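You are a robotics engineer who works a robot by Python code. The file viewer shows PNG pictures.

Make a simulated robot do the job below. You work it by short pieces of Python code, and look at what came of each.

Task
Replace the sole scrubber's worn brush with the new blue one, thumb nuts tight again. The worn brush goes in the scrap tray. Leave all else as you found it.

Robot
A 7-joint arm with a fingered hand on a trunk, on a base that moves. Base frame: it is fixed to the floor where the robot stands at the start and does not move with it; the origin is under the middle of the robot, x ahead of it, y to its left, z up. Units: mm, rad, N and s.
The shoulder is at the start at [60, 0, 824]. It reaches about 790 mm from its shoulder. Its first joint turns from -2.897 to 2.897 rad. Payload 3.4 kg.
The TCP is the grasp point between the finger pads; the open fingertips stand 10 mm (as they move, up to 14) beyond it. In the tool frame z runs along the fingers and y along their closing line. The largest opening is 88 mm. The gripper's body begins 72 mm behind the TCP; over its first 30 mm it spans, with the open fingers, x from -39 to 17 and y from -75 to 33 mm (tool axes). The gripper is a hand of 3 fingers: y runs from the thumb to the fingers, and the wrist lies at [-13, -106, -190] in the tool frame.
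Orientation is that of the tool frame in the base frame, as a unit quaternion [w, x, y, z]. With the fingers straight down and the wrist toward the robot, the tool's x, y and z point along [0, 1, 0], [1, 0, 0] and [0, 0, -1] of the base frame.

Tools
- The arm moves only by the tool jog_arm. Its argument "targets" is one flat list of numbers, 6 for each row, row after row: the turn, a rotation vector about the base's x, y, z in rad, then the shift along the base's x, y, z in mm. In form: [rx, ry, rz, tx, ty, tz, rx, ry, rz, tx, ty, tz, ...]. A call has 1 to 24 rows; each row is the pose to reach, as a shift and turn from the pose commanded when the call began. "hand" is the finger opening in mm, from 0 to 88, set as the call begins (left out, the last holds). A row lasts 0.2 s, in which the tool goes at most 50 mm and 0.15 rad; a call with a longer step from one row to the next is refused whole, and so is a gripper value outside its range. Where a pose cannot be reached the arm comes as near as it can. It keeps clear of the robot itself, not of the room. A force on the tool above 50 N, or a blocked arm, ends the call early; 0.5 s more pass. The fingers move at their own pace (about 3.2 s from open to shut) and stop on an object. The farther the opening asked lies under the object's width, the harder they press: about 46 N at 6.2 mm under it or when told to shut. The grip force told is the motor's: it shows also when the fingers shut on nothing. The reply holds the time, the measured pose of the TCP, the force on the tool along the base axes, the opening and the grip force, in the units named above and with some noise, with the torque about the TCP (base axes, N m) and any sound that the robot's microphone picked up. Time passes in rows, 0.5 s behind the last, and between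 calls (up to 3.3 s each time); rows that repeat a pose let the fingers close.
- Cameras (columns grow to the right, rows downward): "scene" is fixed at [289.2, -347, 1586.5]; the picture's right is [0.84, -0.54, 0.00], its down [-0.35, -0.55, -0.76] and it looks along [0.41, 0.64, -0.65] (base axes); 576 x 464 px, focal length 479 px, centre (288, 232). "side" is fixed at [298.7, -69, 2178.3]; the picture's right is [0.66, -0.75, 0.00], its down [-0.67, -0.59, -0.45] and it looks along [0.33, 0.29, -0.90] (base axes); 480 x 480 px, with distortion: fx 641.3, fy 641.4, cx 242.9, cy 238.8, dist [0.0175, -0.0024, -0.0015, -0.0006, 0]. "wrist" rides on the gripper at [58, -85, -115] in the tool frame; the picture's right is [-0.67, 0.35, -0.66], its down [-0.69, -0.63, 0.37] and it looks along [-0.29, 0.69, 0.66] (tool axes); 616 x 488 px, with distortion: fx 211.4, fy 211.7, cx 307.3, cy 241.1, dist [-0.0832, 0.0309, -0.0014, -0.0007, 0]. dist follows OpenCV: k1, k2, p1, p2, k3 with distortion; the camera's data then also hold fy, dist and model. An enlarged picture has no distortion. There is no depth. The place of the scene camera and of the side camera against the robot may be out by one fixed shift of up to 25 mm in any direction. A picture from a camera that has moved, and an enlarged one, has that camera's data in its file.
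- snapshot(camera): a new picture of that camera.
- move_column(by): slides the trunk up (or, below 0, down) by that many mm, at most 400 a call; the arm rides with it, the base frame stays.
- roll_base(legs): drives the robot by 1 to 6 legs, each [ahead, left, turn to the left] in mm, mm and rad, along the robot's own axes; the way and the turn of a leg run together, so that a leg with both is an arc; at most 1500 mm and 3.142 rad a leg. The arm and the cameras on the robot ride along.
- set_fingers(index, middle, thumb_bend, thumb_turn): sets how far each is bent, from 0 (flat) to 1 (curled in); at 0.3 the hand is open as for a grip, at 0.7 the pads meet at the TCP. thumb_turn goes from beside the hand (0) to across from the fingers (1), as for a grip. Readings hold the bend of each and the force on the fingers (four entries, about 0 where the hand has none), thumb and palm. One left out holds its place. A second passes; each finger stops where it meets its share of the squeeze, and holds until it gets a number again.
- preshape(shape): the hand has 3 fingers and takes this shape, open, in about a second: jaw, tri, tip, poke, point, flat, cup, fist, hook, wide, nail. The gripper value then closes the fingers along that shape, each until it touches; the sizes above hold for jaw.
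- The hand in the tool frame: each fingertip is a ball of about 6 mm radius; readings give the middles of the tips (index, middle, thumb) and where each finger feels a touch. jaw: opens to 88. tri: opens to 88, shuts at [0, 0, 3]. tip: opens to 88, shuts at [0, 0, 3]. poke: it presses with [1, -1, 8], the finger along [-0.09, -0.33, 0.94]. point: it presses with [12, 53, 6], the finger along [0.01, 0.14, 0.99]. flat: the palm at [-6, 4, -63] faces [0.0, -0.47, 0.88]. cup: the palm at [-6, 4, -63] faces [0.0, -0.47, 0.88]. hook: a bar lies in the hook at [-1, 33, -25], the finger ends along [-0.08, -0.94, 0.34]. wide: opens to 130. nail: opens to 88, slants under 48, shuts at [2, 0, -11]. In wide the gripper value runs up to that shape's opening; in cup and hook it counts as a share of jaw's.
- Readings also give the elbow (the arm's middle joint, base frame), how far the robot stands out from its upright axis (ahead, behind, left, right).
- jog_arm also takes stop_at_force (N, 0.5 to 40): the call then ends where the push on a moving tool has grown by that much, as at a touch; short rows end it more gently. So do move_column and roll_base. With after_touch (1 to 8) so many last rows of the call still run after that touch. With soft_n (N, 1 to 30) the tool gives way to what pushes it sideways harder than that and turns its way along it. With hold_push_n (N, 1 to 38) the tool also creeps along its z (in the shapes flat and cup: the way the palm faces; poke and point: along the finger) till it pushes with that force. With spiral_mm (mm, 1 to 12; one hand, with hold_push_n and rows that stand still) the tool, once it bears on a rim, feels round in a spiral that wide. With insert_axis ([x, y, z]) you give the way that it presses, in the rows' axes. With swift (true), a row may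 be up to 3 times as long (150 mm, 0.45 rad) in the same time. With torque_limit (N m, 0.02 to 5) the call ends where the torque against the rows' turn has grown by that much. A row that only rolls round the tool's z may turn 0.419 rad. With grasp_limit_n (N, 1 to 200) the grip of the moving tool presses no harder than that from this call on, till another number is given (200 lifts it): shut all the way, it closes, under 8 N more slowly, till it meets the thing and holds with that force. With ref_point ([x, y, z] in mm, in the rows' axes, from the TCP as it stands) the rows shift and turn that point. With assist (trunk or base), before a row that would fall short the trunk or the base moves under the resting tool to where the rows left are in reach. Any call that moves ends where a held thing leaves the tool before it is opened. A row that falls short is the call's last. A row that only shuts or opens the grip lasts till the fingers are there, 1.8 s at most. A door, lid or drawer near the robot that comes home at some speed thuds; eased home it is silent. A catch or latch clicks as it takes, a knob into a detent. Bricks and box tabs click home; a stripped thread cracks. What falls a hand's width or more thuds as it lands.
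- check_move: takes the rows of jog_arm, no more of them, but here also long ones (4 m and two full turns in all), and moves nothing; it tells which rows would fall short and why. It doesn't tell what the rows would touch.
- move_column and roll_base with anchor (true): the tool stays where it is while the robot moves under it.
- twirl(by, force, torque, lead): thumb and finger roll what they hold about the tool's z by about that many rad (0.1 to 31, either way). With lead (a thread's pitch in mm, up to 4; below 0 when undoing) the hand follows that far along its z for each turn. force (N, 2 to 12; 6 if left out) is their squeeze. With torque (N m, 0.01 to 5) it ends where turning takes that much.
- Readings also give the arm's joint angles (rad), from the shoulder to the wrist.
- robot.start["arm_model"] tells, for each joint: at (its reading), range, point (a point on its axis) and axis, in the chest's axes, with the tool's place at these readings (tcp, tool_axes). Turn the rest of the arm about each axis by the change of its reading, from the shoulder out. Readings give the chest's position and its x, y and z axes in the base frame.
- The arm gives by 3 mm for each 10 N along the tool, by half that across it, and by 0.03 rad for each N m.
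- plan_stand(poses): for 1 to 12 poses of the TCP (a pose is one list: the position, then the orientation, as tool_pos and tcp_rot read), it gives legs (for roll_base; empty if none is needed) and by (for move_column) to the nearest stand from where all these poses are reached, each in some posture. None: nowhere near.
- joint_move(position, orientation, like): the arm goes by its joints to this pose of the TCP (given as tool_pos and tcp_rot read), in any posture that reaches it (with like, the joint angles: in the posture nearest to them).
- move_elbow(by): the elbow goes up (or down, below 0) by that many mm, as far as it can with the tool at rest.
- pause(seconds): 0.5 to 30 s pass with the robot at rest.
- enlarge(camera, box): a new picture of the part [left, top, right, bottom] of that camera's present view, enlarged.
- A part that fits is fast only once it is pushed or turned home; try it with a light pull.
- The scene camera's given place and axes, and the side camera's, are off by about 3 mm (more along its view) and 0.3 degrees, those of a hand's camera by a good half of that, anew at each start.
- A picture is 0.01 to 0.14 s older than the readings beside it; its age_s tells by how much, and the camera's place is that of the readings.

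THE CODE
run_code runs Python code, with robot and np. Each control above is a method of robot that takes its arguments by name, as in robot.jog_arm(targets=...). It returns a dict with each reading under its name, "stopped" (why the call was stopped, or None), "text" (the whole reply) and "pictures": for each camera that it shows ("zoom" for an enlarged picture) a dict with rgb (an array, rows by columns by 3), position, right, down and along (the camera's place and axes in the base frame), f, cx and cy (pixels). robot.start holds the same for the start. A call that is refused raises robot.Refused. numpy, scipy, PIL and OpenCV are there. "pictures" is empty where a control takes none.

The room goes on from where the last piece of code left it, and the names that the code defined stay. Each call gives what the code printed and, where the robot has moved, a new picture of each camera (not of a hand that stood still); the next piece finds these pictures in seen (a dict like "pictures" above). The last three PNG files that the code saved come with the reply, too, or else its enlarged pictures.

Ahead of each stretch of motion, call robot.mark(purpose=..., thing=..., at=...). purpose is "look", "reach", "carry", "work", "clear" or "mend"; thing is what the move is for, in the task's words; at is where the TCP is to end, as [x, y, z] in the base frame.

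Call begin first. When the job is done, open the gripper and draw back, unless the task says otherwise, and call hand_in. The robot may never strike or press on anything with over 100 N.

Request:
begin()

```text
The code runs in /workdir/runs/start0.
t: 0.0
tool_pos: [463.6, -16.6, 1108.7]
tcp_rot: [0.001, 0.707, 0.707, 0.0]
force: [0.3, -0.1, -0.6]
moment: [0.01, 0.01, 0.02]
grip_width: 87.6
gripper_force: 0.0
shape: jaw
bend: [0.3, 0.3, 0.3, 0.97]
finger forces: [0.1, 0.1, 0.0, 0.0, 0.0, 0.0]
fingertips: [[5.3, 48.6, 2.2], [-9.2, 50.8, 2.8], [0.0, -50.6, 1.4]]
joint angles: [0.044, 0.199, -0.082, 0.675, 0.087, 1.627, -0.086]
elbow: [145.9, -7.8, 1074.8]
trunk travel left (down, up): [-297.0, 293.0]
robot x, y, heading: [-2.1, -2.5, 0.0]
stands out: [529.0, 245.0, 242.0, 236.0]
chest position: [0.1, 0.4, 823.7]
chest axes: [[1.0, 0.0, 0.0004], [0.0, 1.0, -0.0005], [-0.0004, 0.0005, 1.0]]
at 0 s; pictures: scene, wrist, side
```

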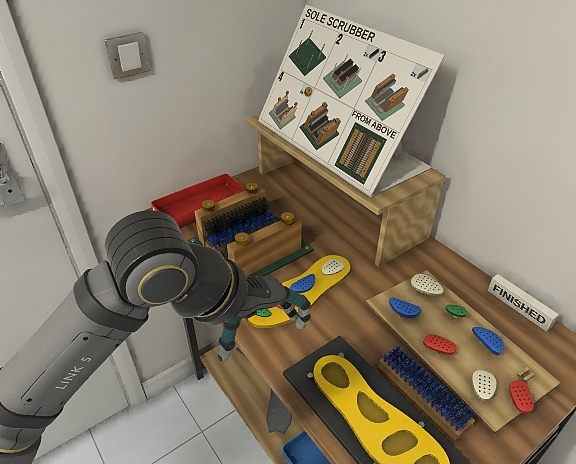

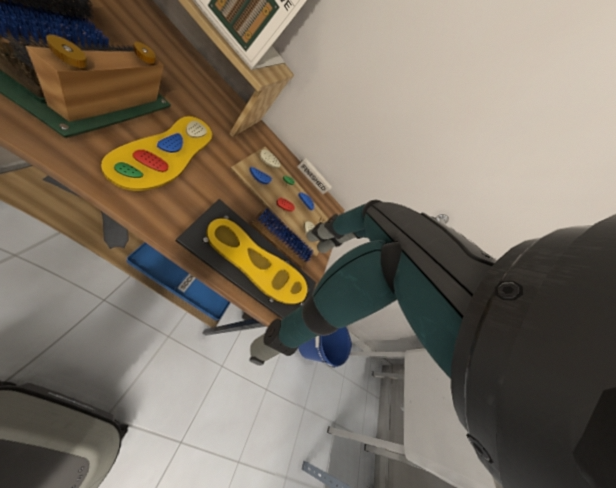

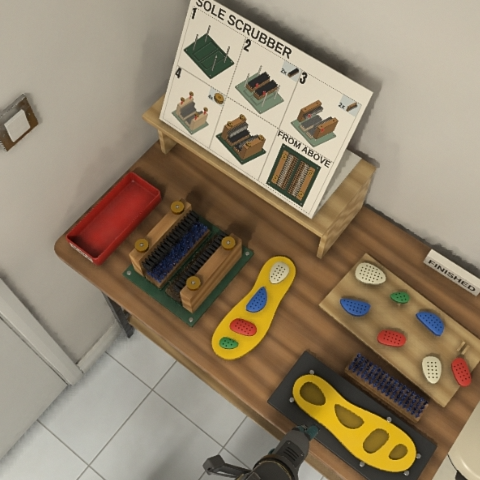

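```python
from PIL import Image
print(robot.start.keys())
print(robot.start['arm_model'])
for k,v in robot.start['pictures'].items():
    print(k,{a:b for a,b in v.items() if a!='rgb'})
def zoom(cam,box,name):
    r=robot.enlarge(camera=cam,box=box)
    p=r['pictures']['zoom']
    Image.fromarray(p['rgb']).save(name+'.png')
    print(name,p['rgb'].shape,{a:b for a,b in p.items() if a!='rgb'})
    return p
z1=zoom('side',[150,0,380,230],'z1')
z2=zoom('side',[110,180,270,340],'z2')
z3=zoom('scene',[180,160,330,310],'z3')
```

```text
dict_keys(['stopped', 'text', 't', 'tool_pos', 'tcp_rot', 'force', 'moment', 'grip_width', 'gripper_force', 'shape', 'bend', 'finger forces', 'fingertips', 'joint angles', 'elbow', 'trunk travel left (down, up)', 'robot x, y, heading', 'stands out', 'chest position', 'chest axes', 'pictures', 'arm_model'])
{'at': [0.04433, 0.19862, -0.08168, 0.67457, 0.08762, 1.62577, -0.08482], 'range': [[-2.86234, 2.86234], [-1.46608, 2.05949], [-2.56563, 2.56563], [0.03491, 2.56563], [-2.86234, 2.86234], [-2.00713, 2.00713], [-3.00197, 3.00197]], 'point': [[60.2, -0.3, -153.2], [60.3, -0.4, 0.3], [75.7, -1.1, 76.9], [145.0, -7.1, 248.8], [199.0, -12.4, 338.9], [359.8, -30.4, 474.6], [401.9, -30.3, 418.7]], 'axis': [[-0.0004, 0.0005, -1.0], [0.0442, 0.999, 0.0005], [0.1975, -0.0092, 0.9803], [0.124, 0.9922, -0.0156], [0.7616, -0.085, 0.6424], [0.0678, 0.9964, 0.0515], [0.6016, 0.0004, -0.7988]], 'slides': [False, False, False, False, False, False, False], 'tcp': [465.7, -17.6, 284.8], 'tool_axes': [[0.0001, 1.0, 0.0005], [1.0, -0.0001, -0.0003], [-0.0003, 0.0005, -1.0]]}
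scene {'position': array([ 289.2, -347. , 1586.5]), 'right': array([ 0.8421, -0.5392,  0.    ]), 'down': array([-0.3494, -0.5456, -0.7617]), 'along': array([ 0.4108,  0.6415, -0.6479]), 'f': 479.0, 'cx': 288.0, 'cy': 232.0, 'age_s': 0.028}
wrist {'position': array([ 379.9,   40.8, 1224.6]), 'right': array([ 0.348 , -0.6692,  0.6566]), 'down': array([-0.6288, -0.6861, -0.3659]), 'along': array([ 0.6953, -0.2855, -0.6596]), 'f': 211.4, 'cx': 307.3, 'cy': 241.1, 'fy': 211.7, 'dist': array([-0.0832,  0.0309, -0.0014, -0.0007,  0.    ]), 'model': 'radial', 'age_s': 0.032}
side {'position': array([ 298.7,  -69. , 2178.3]), 'right': array([ 0.6605, -0.7508,  0.    ]), 'down': array([-0.6723, -0.5914, -0.4453]), 'along': array([ 0.3343,  0.2941, -0.8954]), 'f': 641.3, 'cx': 242.9, 'cy': 238.8, 'fy': 641.4, 'dist': array([ 0.0175, -0.0024, -0.0015, -0.0006,  0.    ]), 'model': 'radial', 'age_s': 0.029}
z1 (480, 480, 3) {'position': array([ 298.7,  -69. , 2178.3]), 'right': array([ 0.6605, -0.7508,  0.    ]), 'down': array([-0.6723, -0.5914, -0.4453]), 'along': array([ 0.3343,  0.2941, -0.8954]), 'f': 1339.5, 'cx': 193.7, 'cy': 497.4, 'age_s': 0.029}
z2 (480, 480, 3) {'position': array([ 298.7,  -69. , 2178.3]), 'right': array([ 0.6605, -0.7508,  0.    ]), 'down': array([-0.6723, -0.5914, -0.4453]), 'along': array([ 0.3343,  0.2941, -0.8954]), 'f': 1924.2, 'cx': 398.5, 'cy': 176.1, 'age_s': 0.029}
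z3 (464, 576, 3) {'position': array([ 289.2, -347. , 1586.5]), 'right': array([ 0.8421, -0.5392,  0.    ]), 'down': array([-0.3494, -0.5456, -0.7617]), 'along': array([ 0.4108,  0.6415, -0.6479]), 'f': 1481.7, 'cx': 390.1, 'cy': 222.7, 'age_s': 0.028}
at 0 s; pictures: z1.png, z2.png, z3.png
```

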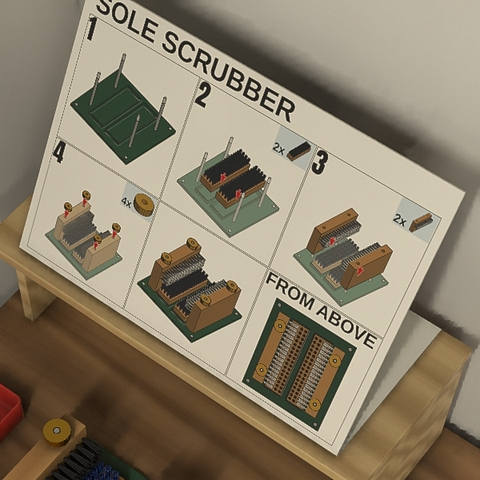

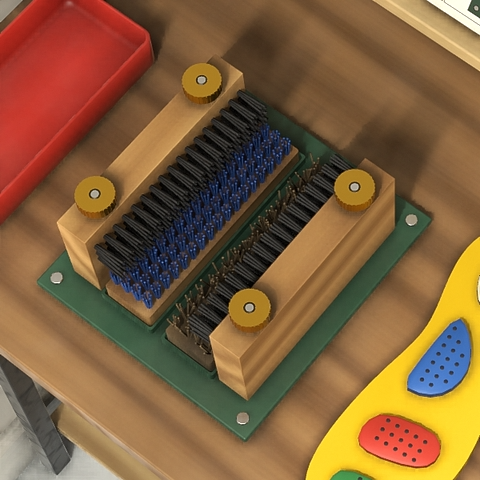

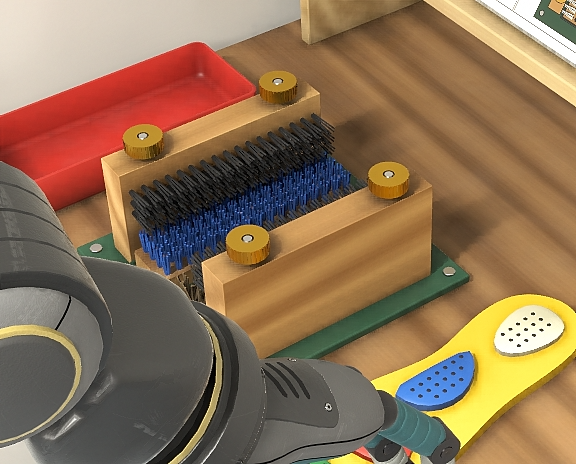

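```python
z4=zoom('side',[175,20,305,130],'z4')
z5=zoom('side',[260,85,370,215],'z5')
z6=zoom('side',[160,75,280,185],'z6')
```

```text
z4 (480, 480, 3) {'position': array([ 298.7,  -69. , 2178.3]), 'right': array([ 0.6605, -0.7508,  0.    ]), 'down': array([-0.6723, -0.5914, -0.4453]), 'along': array([ 0.3343,  0.2941, -0.8954]), 'f': 2370.2, 'cx': 250.5, 'cy': 843.4, 'age_s': 0.029}
z5 (480, 480, 3) {'position': array([ 298.7,  -69. , 2178.3]), 'right': array([ 0.6605, -0.7508,  0.    ]), 'down': array([-0.6723, -0.5914, -0.4453]), 'along': array([ 0.3343,  0.2941, -0.8954]), 'f': 2373.2, 'cx': -26.7, 'cy': 567.7, 'age_s': 0.029}
z6 (480, 480, 3) {'position': array([ 298.7,  -69. , 2178.3]), 'right': array([ 0.6605, -0.7508,  0.    ]), 'down': array([-0.6723, -0.5914, -0.4453]), 'along': array([ 0.3343,  0.2941, -0.8954]), 'f': 2567.0, 'cx': 331.6, 'cy': 674.4, 'age_s': 0.029}
at 0 s; pictures: z4.png, z5.png, z6.png
```

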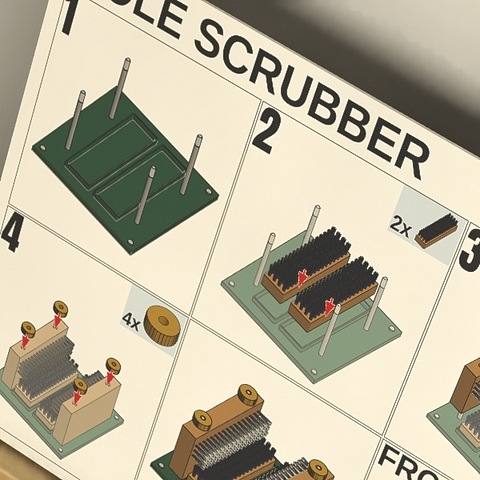

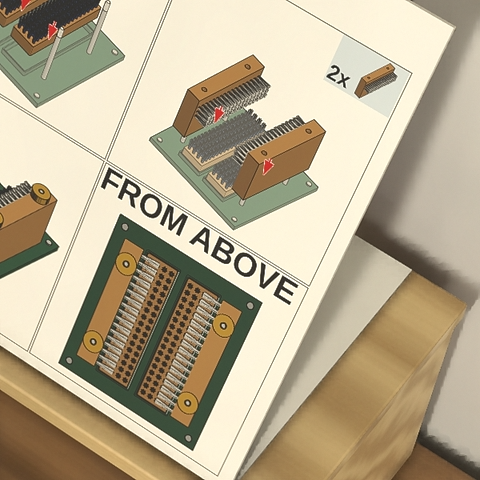

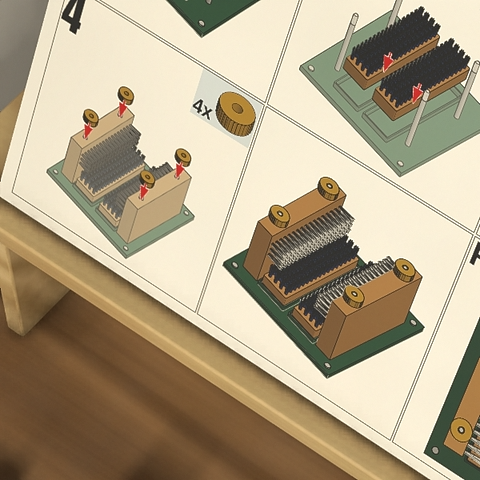

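```python
z7=zoom('side',[50,160,170,280],'z7')
z8=zoom('side',[330,325,450,445],'z8')
z9=zoom('wrist',[110,220,250,340],'z9')
```

```text
z7 (480, 480, 3) {'position': array([ 298.7,  -69. , 2178.3]), 'right': array([ 0.6605, -0.7508,  0.    ]), 'down': array([-0.6723, -0.5914, -0.4453]), 'along': array([ 0.3343,  0.2941, -0.8954]), 'f': 2568.6, 'cx': 771.3, 'cy': 314.9, 'age_s': 0.029}
z8 (480, 480, 3) {'position': array([ 298.7,  -69. , 2178.3]), 'right': array([ 0.6605, -0.7508,  0.    ]), 'down': array([-0.6723, -0.5914, -0.4453]), 'along': array([ 0.3343,  0.2941, -0.8954]), 'f': 2567.0, 'cx': -348.4, 'cy': -345.1, 'age_s': 0.029}
z9 (488, 616, 3) {'position': array([ 379.9,   40.8, 1224.6]), 'right': array([ 0.348 , -0.6692,  0.6566]), 'down': array([-0.6288, -0.6861, -0.3659]), 'along': array([ 0.6953, -0.2855, -0.6596]), 'f': 812.8, 'cx': 820.0, 'cy': 84.0, 'age_s': 0.032}
at 0 s; pictures: z7.png, z8.png, z9.png
```

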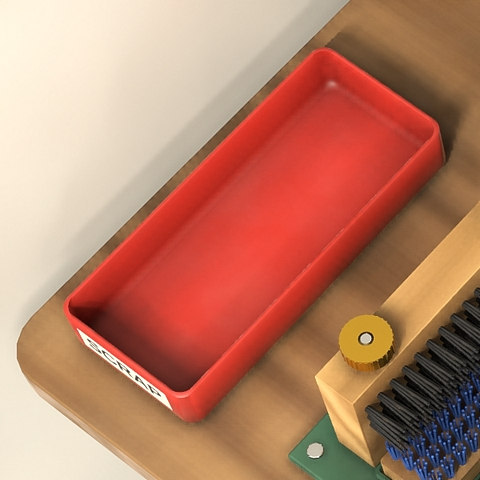

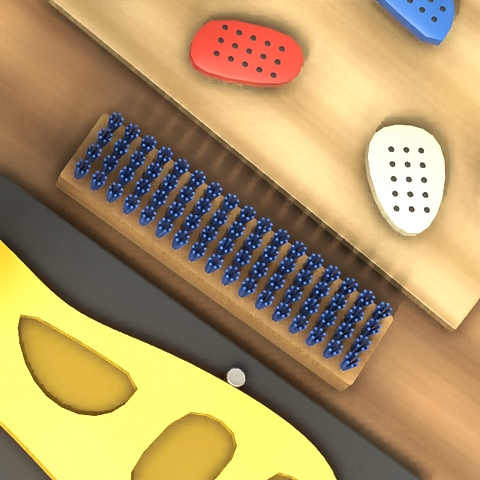

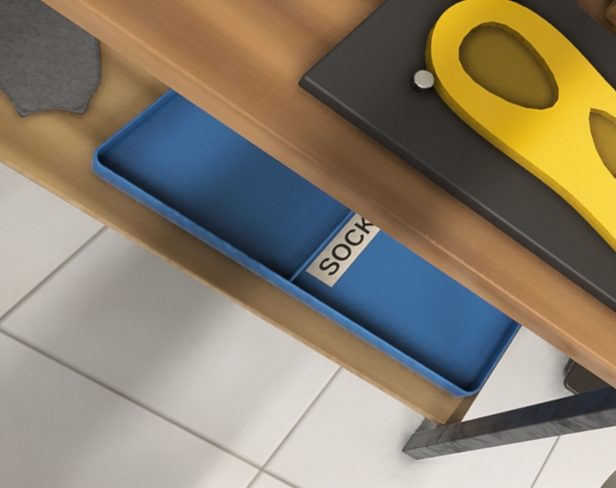

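```python
import cv2
from scipy.spatial.transform import Rotation as Rot
def ray(p,u,v):
    if 'dist' in p:
        K=np.array([[p['f'],0,p['cx']],[0,p['fy'],p['cy']],[0,0,1]])
        x,y=cv2.undistortPointsIter(np.array([[[u,v]]],float),K,np.array(p['dist']),None,None,(3,100,1e-9))[0,0]
    else:
        x=(u-p['cx'])/p['f'];y=(v-p['cy'])/p['f']
    d=np.array(p['right'])*x+np.array(p['down'])*y+np.array(p['along'])
    return np.array(p['position'],float),d/np.linalg.norm(d)
def proj(p,X):
    d=np.array(X,float)-p['position']
    c=np.array([d@p['right'],d@p['down'],d@p['along']])
    x,y=c[0]/c[2],c[1]/c[2]
    if 'dist' in p:
        k1,k2,p1,p2,k3=p['dist'];r2=x*x+y*y
        s=1+k1*r2+k2*r2*r2+k3*r2**3
        x,y=x*s+2*p1*x*y+p2*(r2+2*x*x),y*s+p1*(r2+2*y*y)+2*p2*x*y
        return np.array([p['cx']+p['f']*x,p['cy']+p['fy']*y])
    return np.array([p['cx']+p['f']*x,p['cy']+p['f']*y])
def tri(obs):
    A=np.zeros((3,3));b=np.zeros(3);R=[]
    for p,u,v in obs:
        o,d=ray(p,u,v);M=np.eye(3)-np.outer(d,d);A+=M;b+=M@o;R.append((o,M))
    X=np.linalg.solve(A,b)
    return X.round(1),[round(float(np.linalg.norm(M@(X-o))),1) for o,M in R]
def onz(p,u,v,z):
    o,d=ray(p,u,v);return (o+d*(z-o[2])/d[2]).round(1)
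def zoom(cam,box,name,s=2):
    r=robot.enlarge(camera=cam,box=[float(b) for b in box])
    p=dict(r['pictures']['zoom'])
    if s!=1:
        p['rgb']=cv2.resize(p['rgb'],None,fx=s,fy=s,interpolation=cv2.INTER_CUBIC)
        p['f']*=s;p['cx']=(p['cx']+.5)*s-.5;p['cy']=(p['cy']+.5)*s-.5
    Image.fromarray(p['rgb']).save(name+'.png')
    return p
a1=zoom('side',[118,188,260,330],'a1')
a2=zoom('scene',[180,175,320,290],'a2')
a3=zoom('wrist',[0,0,190,150],'a3')
```

```text
at 0 s; pictures: a1.png, a2.png, a3.png
```

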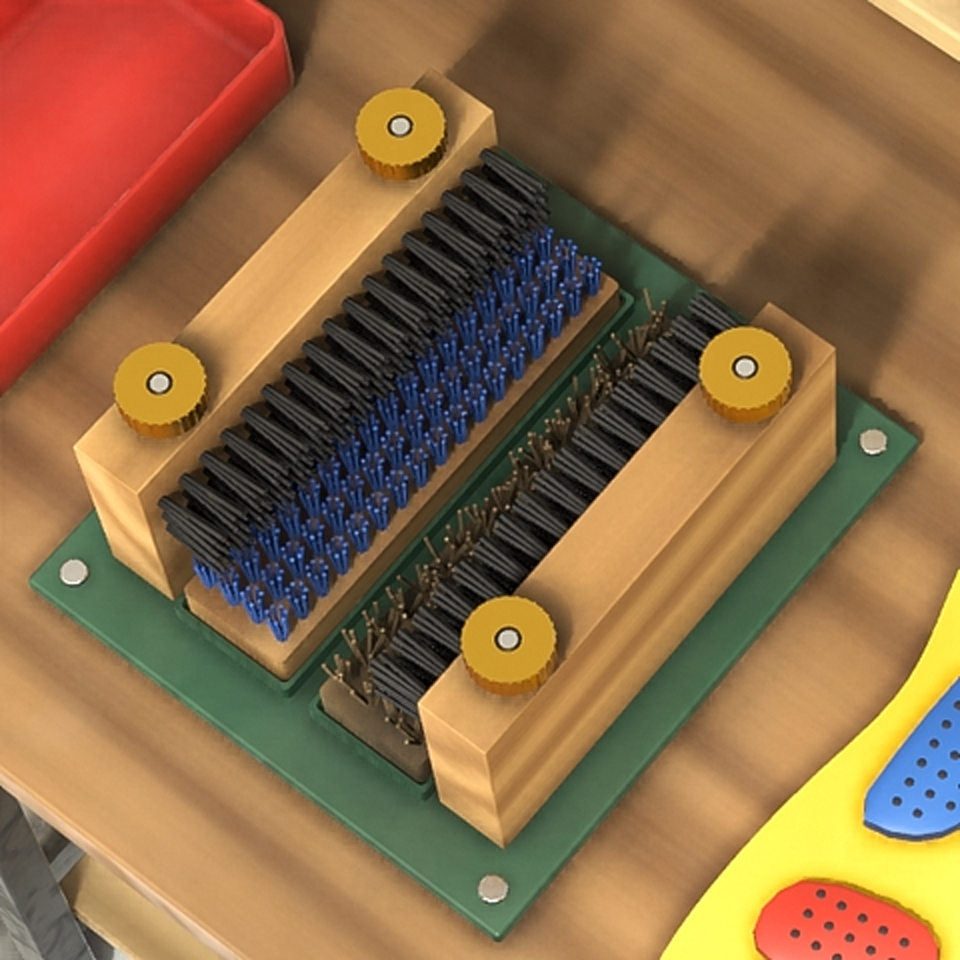

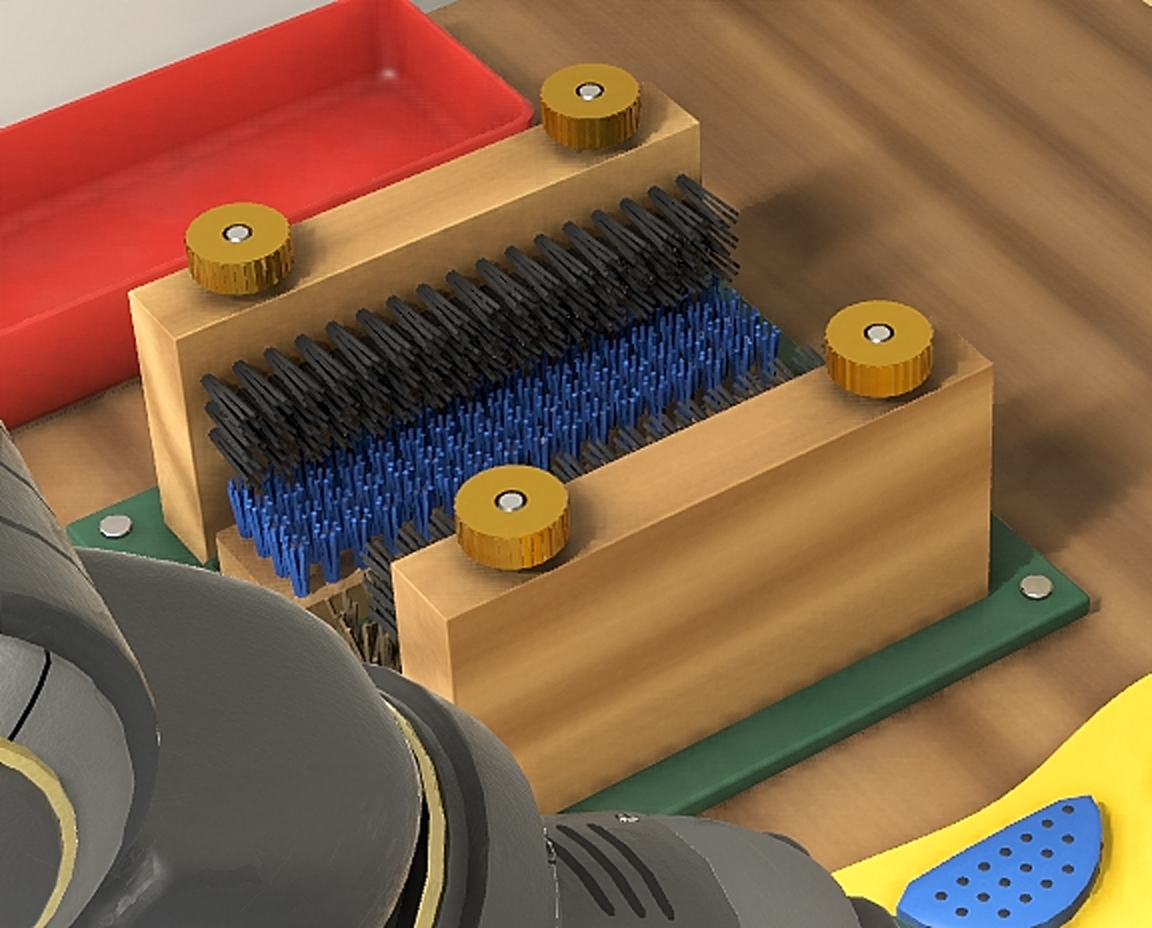

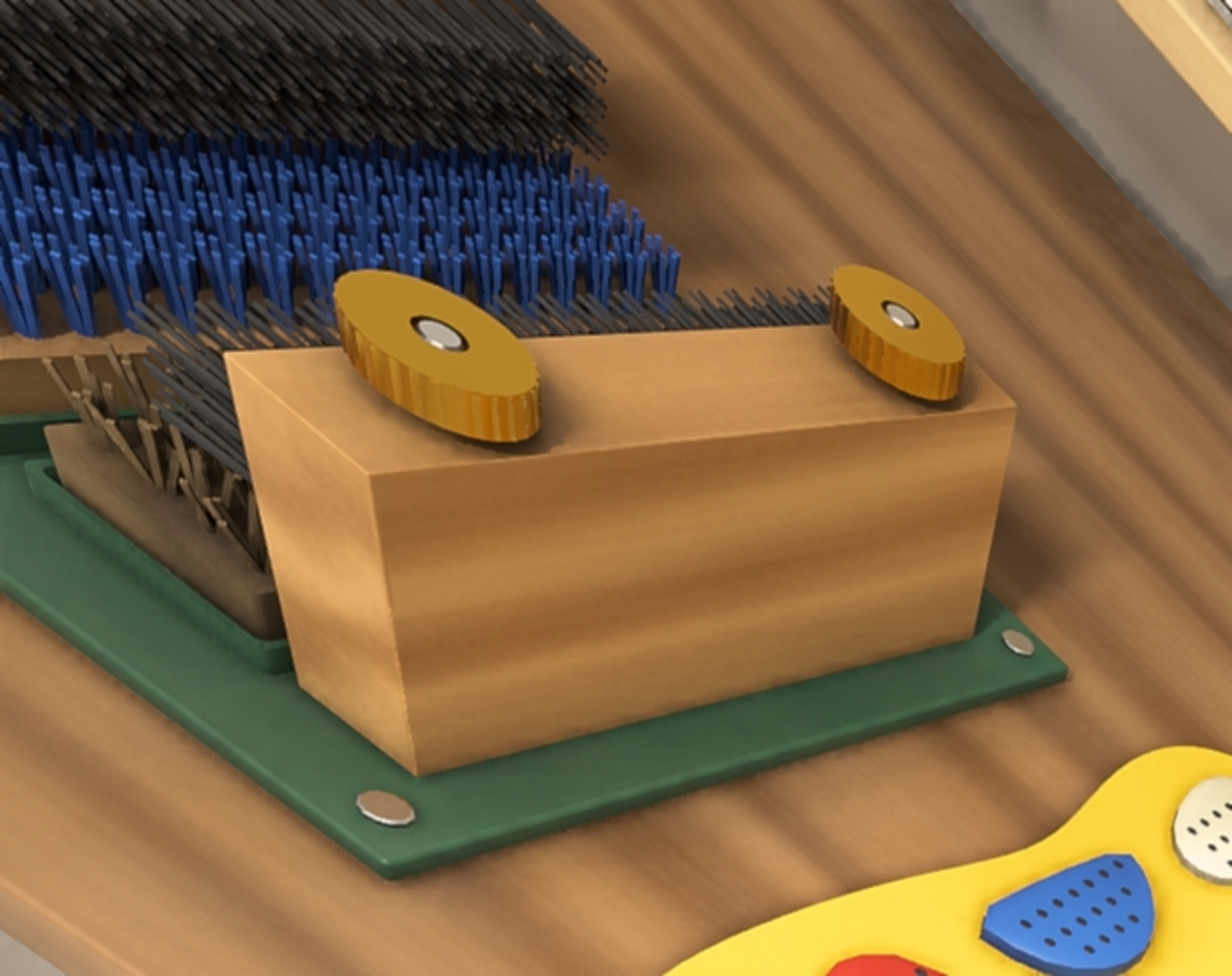

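```python
F={'nutA':[(a1,508,639),(a2,511,500),(a3,439,333)],
'nutB':[(a1,745,367),(a2,878,332),(a3,899,314)],
'nutC':[(a1,159,383),(a2,237,232)],
'nutD':[(a1,400,126),(a2,590,90)],
'top_ni':[(a1,419,703),(a2,391,564),(a3,224,353)],
'top_no':[(a1,486,752),(a2,447,619),(a3,371,475)],
'top_fo':[(a1,836,347),(a2,993,364),(a3,1016,406)],
'bot_no':[(a1,504,848),(a3,418,775)],
'bot_fo':[(a1,836,459),(a2,988,592),(a3,974,636)],
'scr_fo':[(a1,873,441),(a2,1036,586),(a3,1018,642)],
'scr_no':[(a1,492,888),(a3,385,807)],
'scr_nl':[(a1,74,572),(a2,116,525)],
'Ltop_no':[(a1,74,447),(a2,128,293)],
'Ltop_ni':[(a1,136,492),(a2,177,340)],
'Ltop_fi':[(a1,495,111),(a2,700,122)],
}
for k,o in F.items():
    print(k,tri(o), tri(o[:2]) if len(o)>2 else '')
S=robot.start
def quatR(q): return Rot.from_quat([q[1],q[2],q[3],q[0]])
R0=quatR(S['tcp_rot'])
tips=[np.array(S['tool_pos'])+R0.apply(t) for t in S['fingertips']]
b1=zoom('scene',[205,280,325,376],'b1')
b2=zoom('side',[200,360,330,480],'b2')
b3=zoom('wrist',[230,190,400,380],'b3')
for t in tips: print(t,proj(b1,t),proj(b2,t),proj(b3,t))
```

```text
nutA (array([621. , 353.3, 923.1]), [1.1, 3.1, 2.8]) (array([622.5, 356.5, 915.9]), [0.3, 0.3])
nutB (array([740.3, 362.1, 921.9]), [0.2, 2.8, 2.8]) (array([742.5, 364.1, 916.2]), [0.3, 0.3])
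nutC (array([612.7, 502.9, 915.8]), [0.1, 0.1]) 
nutD (array([733.2, 510.6, 915.5]), [0.1, 0.1]) 
top_ni (array([590.8, 364.7, 907.1]), [1.1, 3.5, 3.4]) (array([591.9, 368.4, 899.1]), [0.1, 0.1])
top_no (array([593. , 337.6, 907.1]), [1.2, 3.3, 3.3]) (array([594.1, 341. , 899.4]), [0.1, 0.1])
top_fo (array([771.3, 350.8, 904.8]), [0.3, 3.0, 3.3]) (array([773.7, 352.4, 899.1]), [0.2, 0.2])
bot_no (array([589.8, 334.1, 833. ]), [1.2, 1.2]) 
bot_fo (array([770.8, 349.9, 820.2]), [0.4, 3.8, 4.0]) (array([773.6, 352.3, 812. ]), [0.4, 0.4])
scr_fo (array([784.5, 345.2, 819.8]), [0.4, 4.1, 4.3]) (array([787.5, 347.4, 811.3]), [0.4, 0.4])
scr_no (array([577. , 327.2, 834.2]), [1.3, 1.3]) 
scr_nl (array([568.6, 520.7, 811.2]), [0.2, 0.2]) 
Ltop_no (array([582.1, 515. , 898.5]), [0.4, 0.4]) 
Ltop_ni (array([584.8, 488.7, 897.5]), [0.1, 0.1]) 
Ltop_fi (array([763.8, 497.9, 899.6]), [0.1, 0.1]) 
[ 512.20306842  -11.30306842 1106.56124904] [847.77874457 320.54141405] [758.75409066 521.3797472 ] [594.53797975 233.06310009]
[ 514.40390037  -25.80390037 1105.98487115] [921.36876319 387.93770962] [815.9754489  558.61887935] [649.14172055 281.84245432]
[ 413.00203081  -16.60203081 1107.22843286] [204.60724658 678.12347821] [486.24470489 893.88505128] [332.86653955 806.73428121]
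at 0 s; pictures: b1.png, b2.png, b3.png
```

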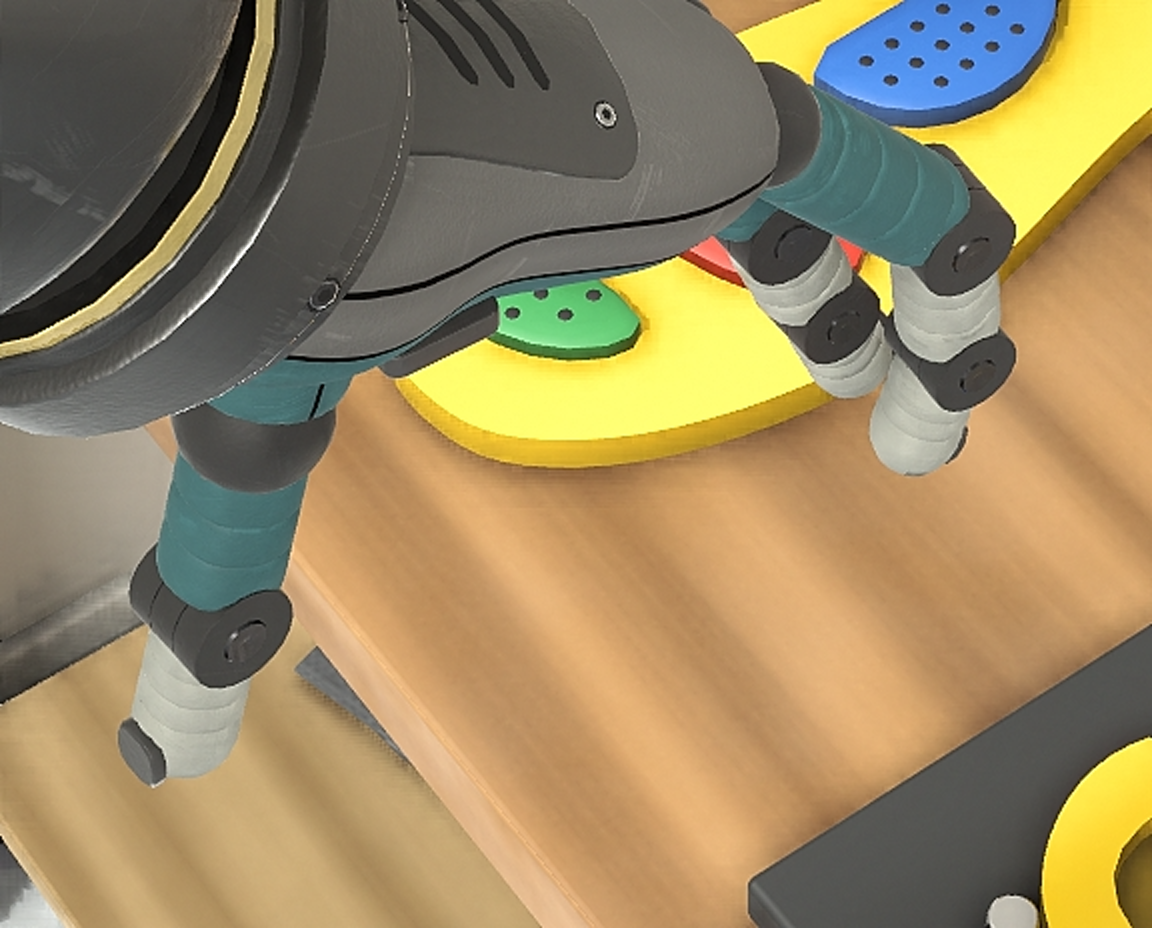

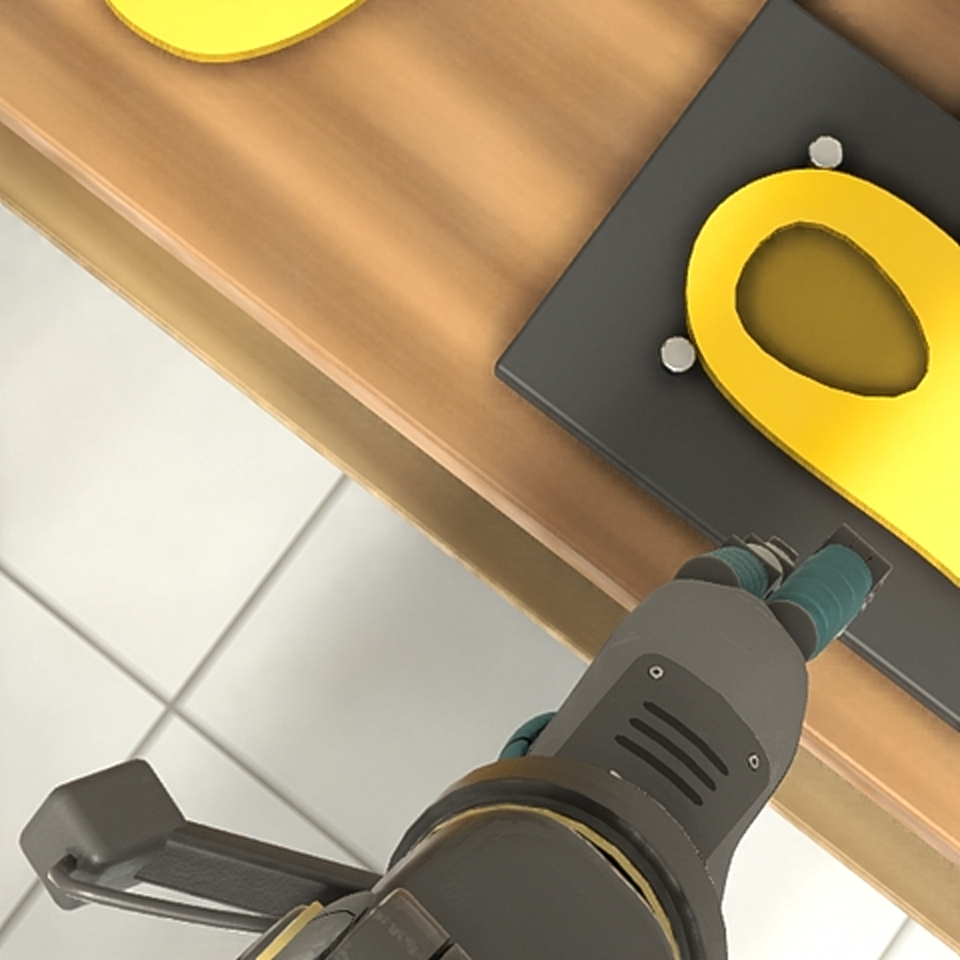

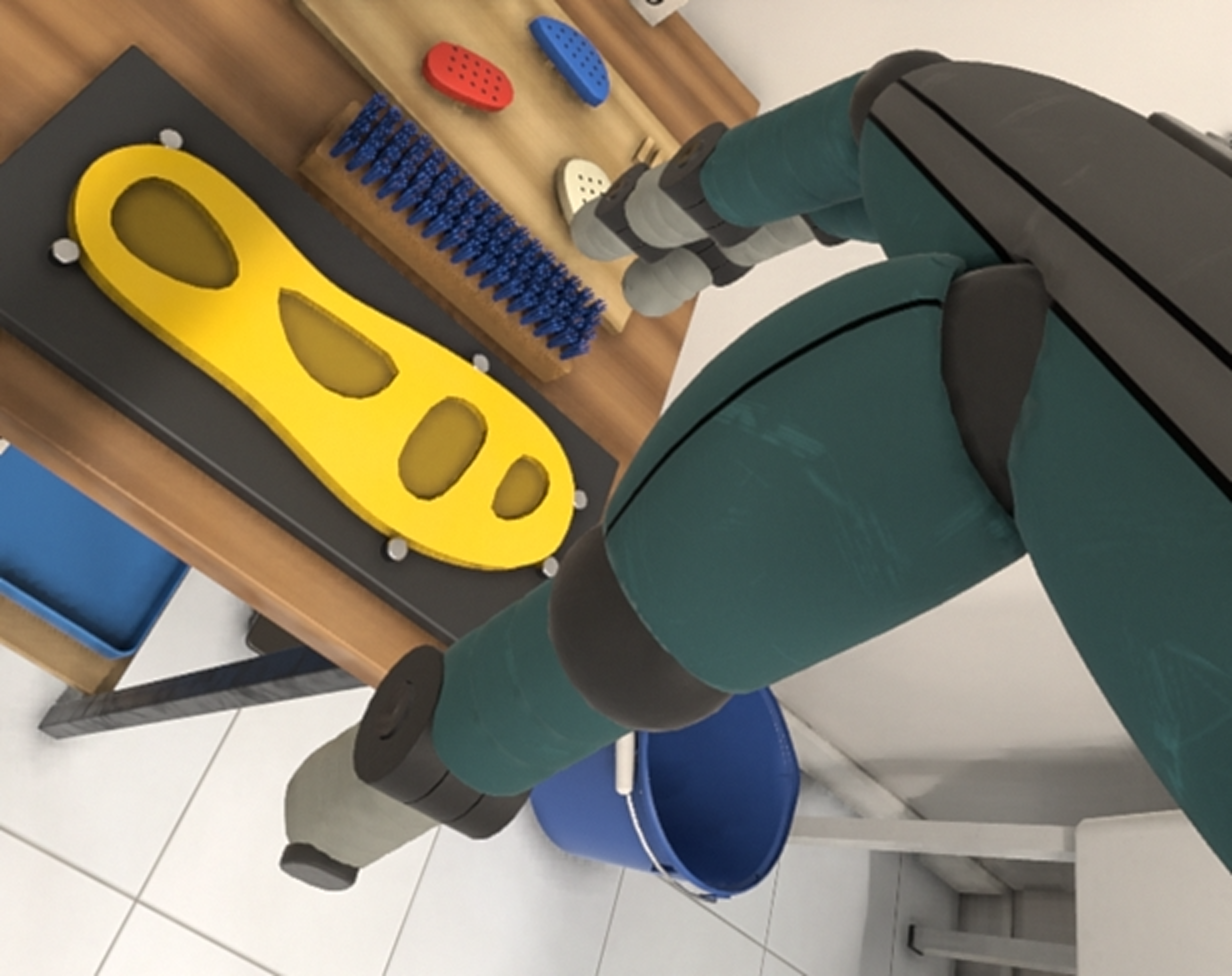

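```python
c1=zoom('side',[280,310,450,480],'c1')
c2=zoom('scene',[300,310,492,464],'c2')
c3=zoom('wrist',[240,185,335,270],'c3')
```

```text
at 0 s; pictures: c1.png, c2.png, c3.png
```

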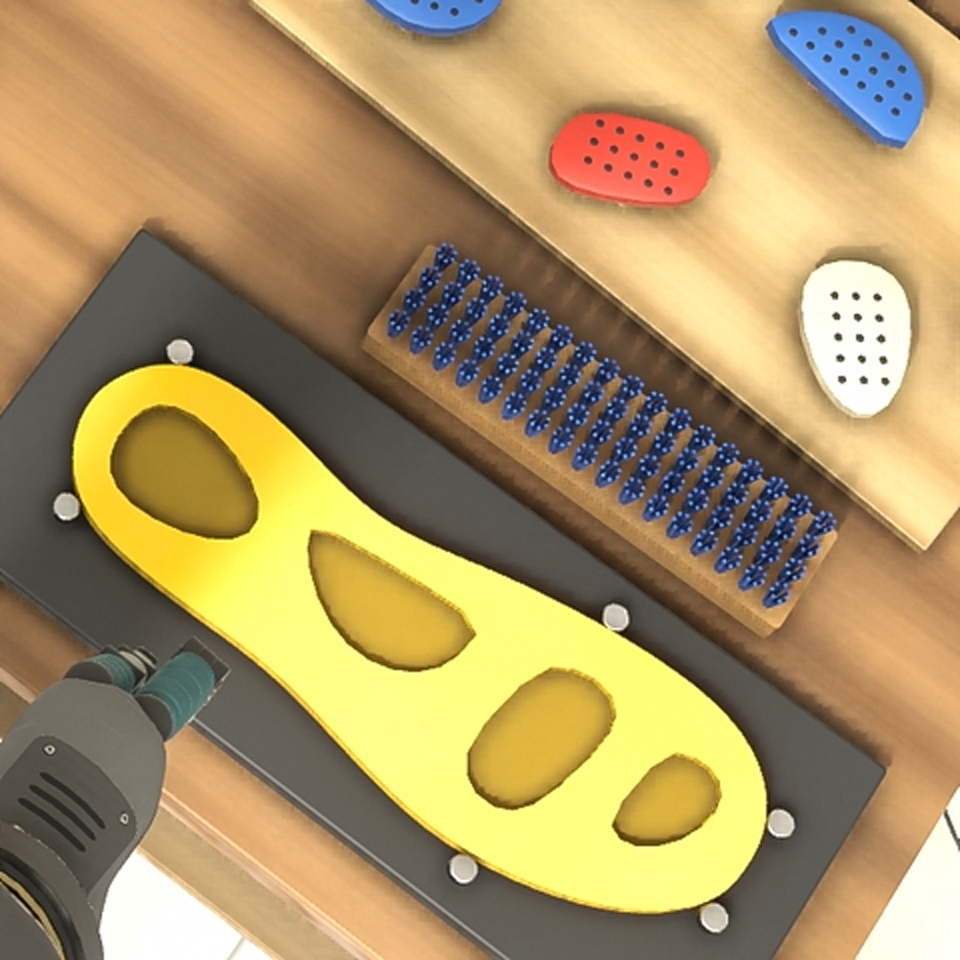

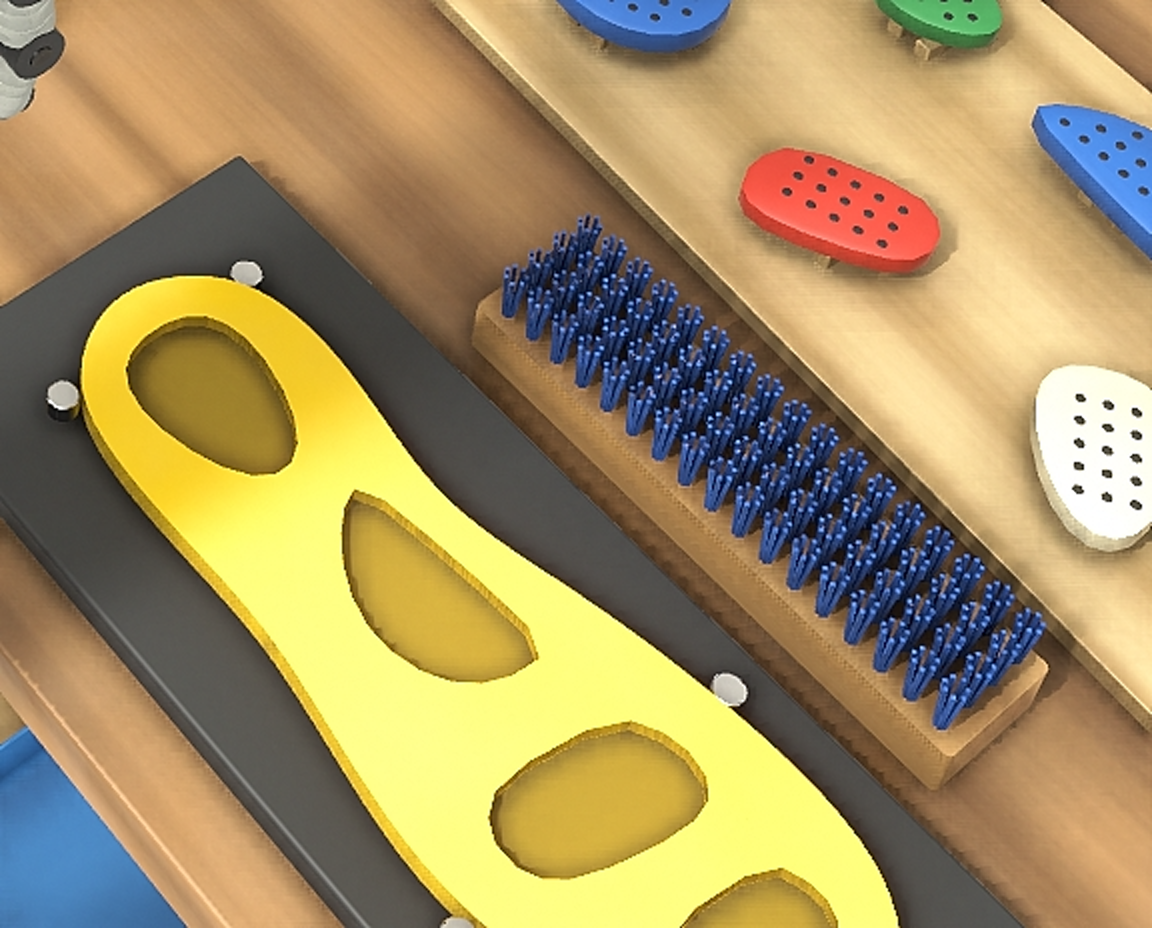

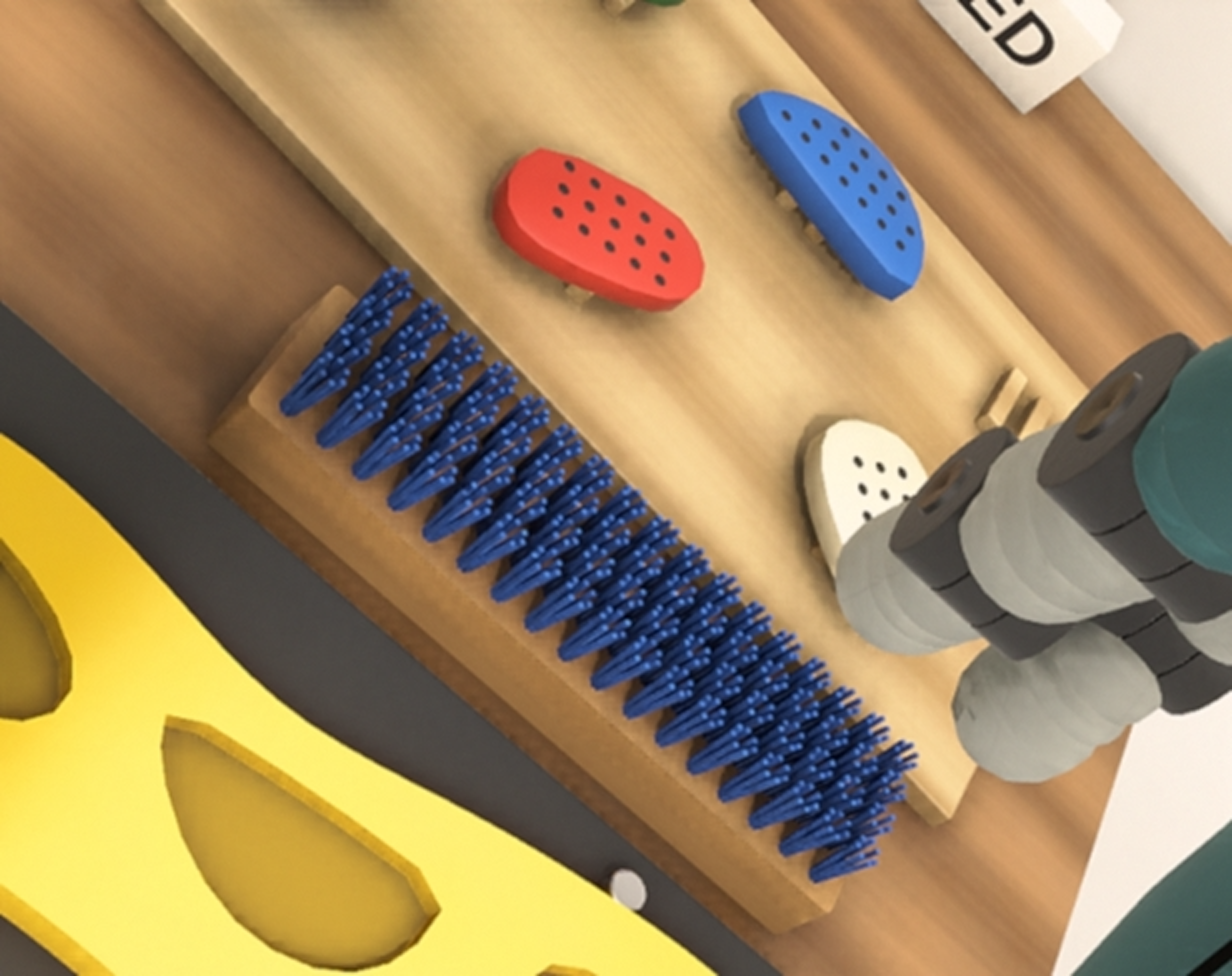

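```python
from scipy.optimize import least_squares
F.update({'pin1':[(c1,180,351),(c2,246,273),(b3,171,139)],
'pin2':[(c1,66,506),(c2,62,394),(b3,65,251)],
'pin3':[(c1,616,616),(c2,729,688),(c3,628,888)],
'mat1':[(c1,144,229),(c2,239,156),(b3,134,46)],
'red1':[(c1,600,123),(c2,809,160),(c3,570,166)],
'red2':[(c1,668,190),(c2,882,243),(c3,660,280)],
'wh1':[(c1,835,296),(c2,1080,398),(c3,858,462)],
'ins1':[(c1,312,531),(c2,355,490),(c3,168,716)],
'tipI':[(b1,848,357),(c3,897,590)],'tipM':[(b1,914,432),(c3,1020,716)],'tipT':[(b1,190,730),(b3,340,805)],
})
KN={'tipI':(tips[0],1.),'tipM':(tips[1],1.),'tipT':(tips[2],1.)}
def ctype(p):
    if abs(p['position'][2]-1586.5)<.01: return 0
    if abs(p['position'][2]-2178.3)<.01: return 1
    return 2
def corr(p,c):
    t=ctype(p);q={k:v for k,v in p.items()}
    M=np.array([p['right'],p['down'],p['along']]).T
    dp=c[3+6*t:6+6*t];dr=c[6+6*t:9+6*t]
    q['position']=p['position']+M@dp+(c[:3] if t<2 else 0)
    M2=M@Rot.from_rotvec(dr).as_matrix()
    q['right'],q['down'],q['along']=M2.T
    return q
def bundle(F,KN):
    names=list(F)
    x0=np.concatenate([np.zeros(21)]+[KN[n][0] if n in KN else tri(F[n])[0] for n in names])
    sig=np.array([12]*3+([2,2,4]+[.004]*3)*2+[1.2,1.2,2]+[.0025]*3)
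    def res(x):
        r=[x[:21]/sig]
        for i,n in enumerate(names):
            X=x[21+3*i:24+3*i]
            for p,u,v in F[n]:
                q=corr(p,x[:21]);d=np.linalg.norm(X-q['position'])
                r.append((proj(q,X)-[u,v])*d/p['f']/(1.0 if n.startswith('tip') else .4))
            if n in KN: r.append((X-KN[n][0])/KN[n][1])
        return np.concatenate(r)
    s=least_squares(res,x0,x_scale='jac')
    cov=np.linalg.inv(s.jac.T@s.jac)
    sd=np.sqrt(np.diag(cov))
    print('cost',s.cost,len(s.fun)-len(s.x)); print(s.x[:21].round(4))
    return s.x[:21],{n:s.x[21+3*i:24+3*i] for i,n in enumerate(names)},{n:sd[21+3*i:24+3*i] for i,n in enumerate(names)}
np.set_printoptions(suppress=True,precision=3)
C,P,SD=bundle(F,KN)
for n in P: print(n,P[n].round(1),SD[n].round(1))
def T(obs): return tri([(corr(p,C),u,v) for p,u,v in obs])
def Z(p,u,v,z): return onz(corr(p,C),u,v,z)
def PJ(p,X): return proj(corr(p,C),X)
print('brush')
print(T([(c1,368,331),(c2,478,304),(c3,248,400)]),T([(c1,362,347),(c2,472,345),(c3,209,440)]))
print(T([(c1,776,626),(c2,947,757),(c3,828,912)]),T([(c1,766,637),(c2,935,790),(c3,780,934)]))
print(T([(c1,838,537),(c2,1048,668)]),T([(c1,430,244),(c3,338,285)]))
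print('bristle',T([(c1,447,250),(c2,588,222),(c3,398,277)]))
```

```text
cost 11.150482339730608 65
[  5.347   9.361 -10.057   0.162   0.787   2.361   0.006   0.001   0.001
  -0.27   -0.578  -1.988   0.002   0.002  -0.002  -0.317  -0.214   0.771
  -0.002  -0.001  -0.002]
nutA [629.4 363.7 914.5] [1.7 2.4 2.3]
nutB [749.  371.8 914.4] [2.4 2.6 2.4]
nutC [619.7 509.2 914.7] [1.9 3.5 2.8]
nutD [739.6 517.1 914.5] [2.6 3.7 2.9]
top_ni [598.9 375.4 898.2] [1.6 2.5 2.4]
top_no [601.4 348.1 897.7] [1.6 2.4 2.4]
top_fo [780.  360.3 897.4] [2.6 2.6 2.5]
bot_no [601.  348.1 811. ] [1.7 2.6 3.2]
bot_fo [779.9 359.5 811.7] [2.7 2.7 3.2]
scr_fo [793.5 354.7 811.6] [2.8 2.7 3.2]
scr_no [588.1 341.4 811.5] [1.6 2.5 3.2]
scr_nl [575.9 526.1 812.1] [1.8 3.9 3.6]
Ltop_no [589.3 521.  897.8] [1.8 3.6 2.9]
Ltop_ni [592.  494.9 896.7] [1.8 3.4 2.8]
Ltop_fi [770.1 504.4 898.8] [2.8 3.7 3.1]
pin1 [671.1  64.  820.1] [1.8 1.1 2.6]
pin2 [597.7  59.3 820. ] [1.4 1.  2.5]
pin3 [ 699.8 -116.8  820. ] [1.9 1.3 2.6]
mat1 [700.8 105.1 812.7] [2.  1.2 2.7]
red1 [846.6  -2.8 826.7] [2.9 1.2 2.8]
red2 [842.  -38.1 826.6] [2.8 1.2 2.7]
wh1 [ 849.8 -109.2  826.5] [2.9 1.4 2.8]
ins1 [650.1 -14.7 823. ] [1.6 1.  2.5]
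tipI [ 512.3  -11.3 1106.7] [0.8 0.7 0.8]
tipM [ 513.6  -25.9 1106. ] [0.8 0.7 0.8]
tipT [ 413.5  -16.8 1107.4] [0.7 0.7 0.8]
brush
(array([723.5,  15.3, 821.6]), [0.1, 0.1, 0.2]) (array([723.2,  14.2, 802.4]), [0.2, 0.4, 0.4])
(array([ 734.9, -163.1,  821.1]), [0.6, 0.3, 0.3]) (array([ 735.3, -163.7,  802.7]), [0.2, 0.2, 0.2])
(array([ 776. , -161.3,  823.8]), [0.1, 0.1]) (array([766.2,  18. , 821.4]), [0.0, 0.0])
bristle (array([761.7,  10.9, 840.9]), [0.3, 0.5, 0.3])
at 0 s; pictures: none, as the robot has not moved
```

```python
def ortho(p,z,xr,yr,s,name,step=50):
    q=corr(p,C)
    xs=np.arange(xr[1],xr[0],-1/s);ys=np.arange(yr[1],yr[0],-1/s)
    X,Y=np.meshgrid(xs,ys,indexing='ij')
    D=np.stack([X,Y,np.full_like(X,z)],-1)-q['position']
    x=(D@q['right'])/(D@q['along']);y=(D@q['down'])/(D@q['along'])
    fy=q['f']
    if 'dist' in q:
        k1,k2,p1,p2,k3=q['dist'];r2=x*x+y*y;ss=1+k1*r2+k2*r2*r2
        x,y=x*ss+2*p1*x*y+p2*(r2+2*x*x),y*ss+p1*(r2+2*y*y)+2*p2*x*y;fy=q['fy']
    im=cv2.remap(np.ascontiguousarray(q['rgb']),(q['cx']+q['f']*x).astype('f4'),(q['cy']+fy*y).astype('f4'),cv2.INTER_CUBIC)
    ov=im.copy()
    for gx in range(int(np.ceil(xr[0]/step)*step),int(xr[1]),step):
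        r=int(round((xr[1]-gx)*s));cv2.line(ov,(0,r),(im.shape[1],r),(0,255,255),1);cv2.putText(ov,str(gx),(2,r-2),0,.45,(255,255,255),1);cv2.putText(im,str(gx),(2,r-2),0,.45,(255,255,255),1)
    for gy in range(int(np.ceil(yr[0]/step)*step),int(yr[1]),step):
        c=int(round((yr[1]-gy)*s));cv2.line(ov,(c,0),(c,im.shape[0]),(0,255,255),1);cv2.putText(ov,str(gy),(c+2,12),0,.45,(255,255,255),1);cv2.putText(im,str(gy),(c+2,12),0,.45,(255,255,255),1)
    im=cv2.addWeighted(im,.65,ov,.35,0)
    Image.fromarray(im).save(name+'.png')
    return im
o1=zoom('side',[40,130,390,480],'o1')
ortho(o1,803,(480,1050),(-100,750),1.4,'ortho1');
ortho(S['pictures']['side'],0,(200,1200),(-200,1000),.8,'ortho2',100);
o3=zoom('scene',[0,150,390,464],'o3')
```

```text
at 0 s; pictures: ortho1.png, ortho2.png, o3.png
```

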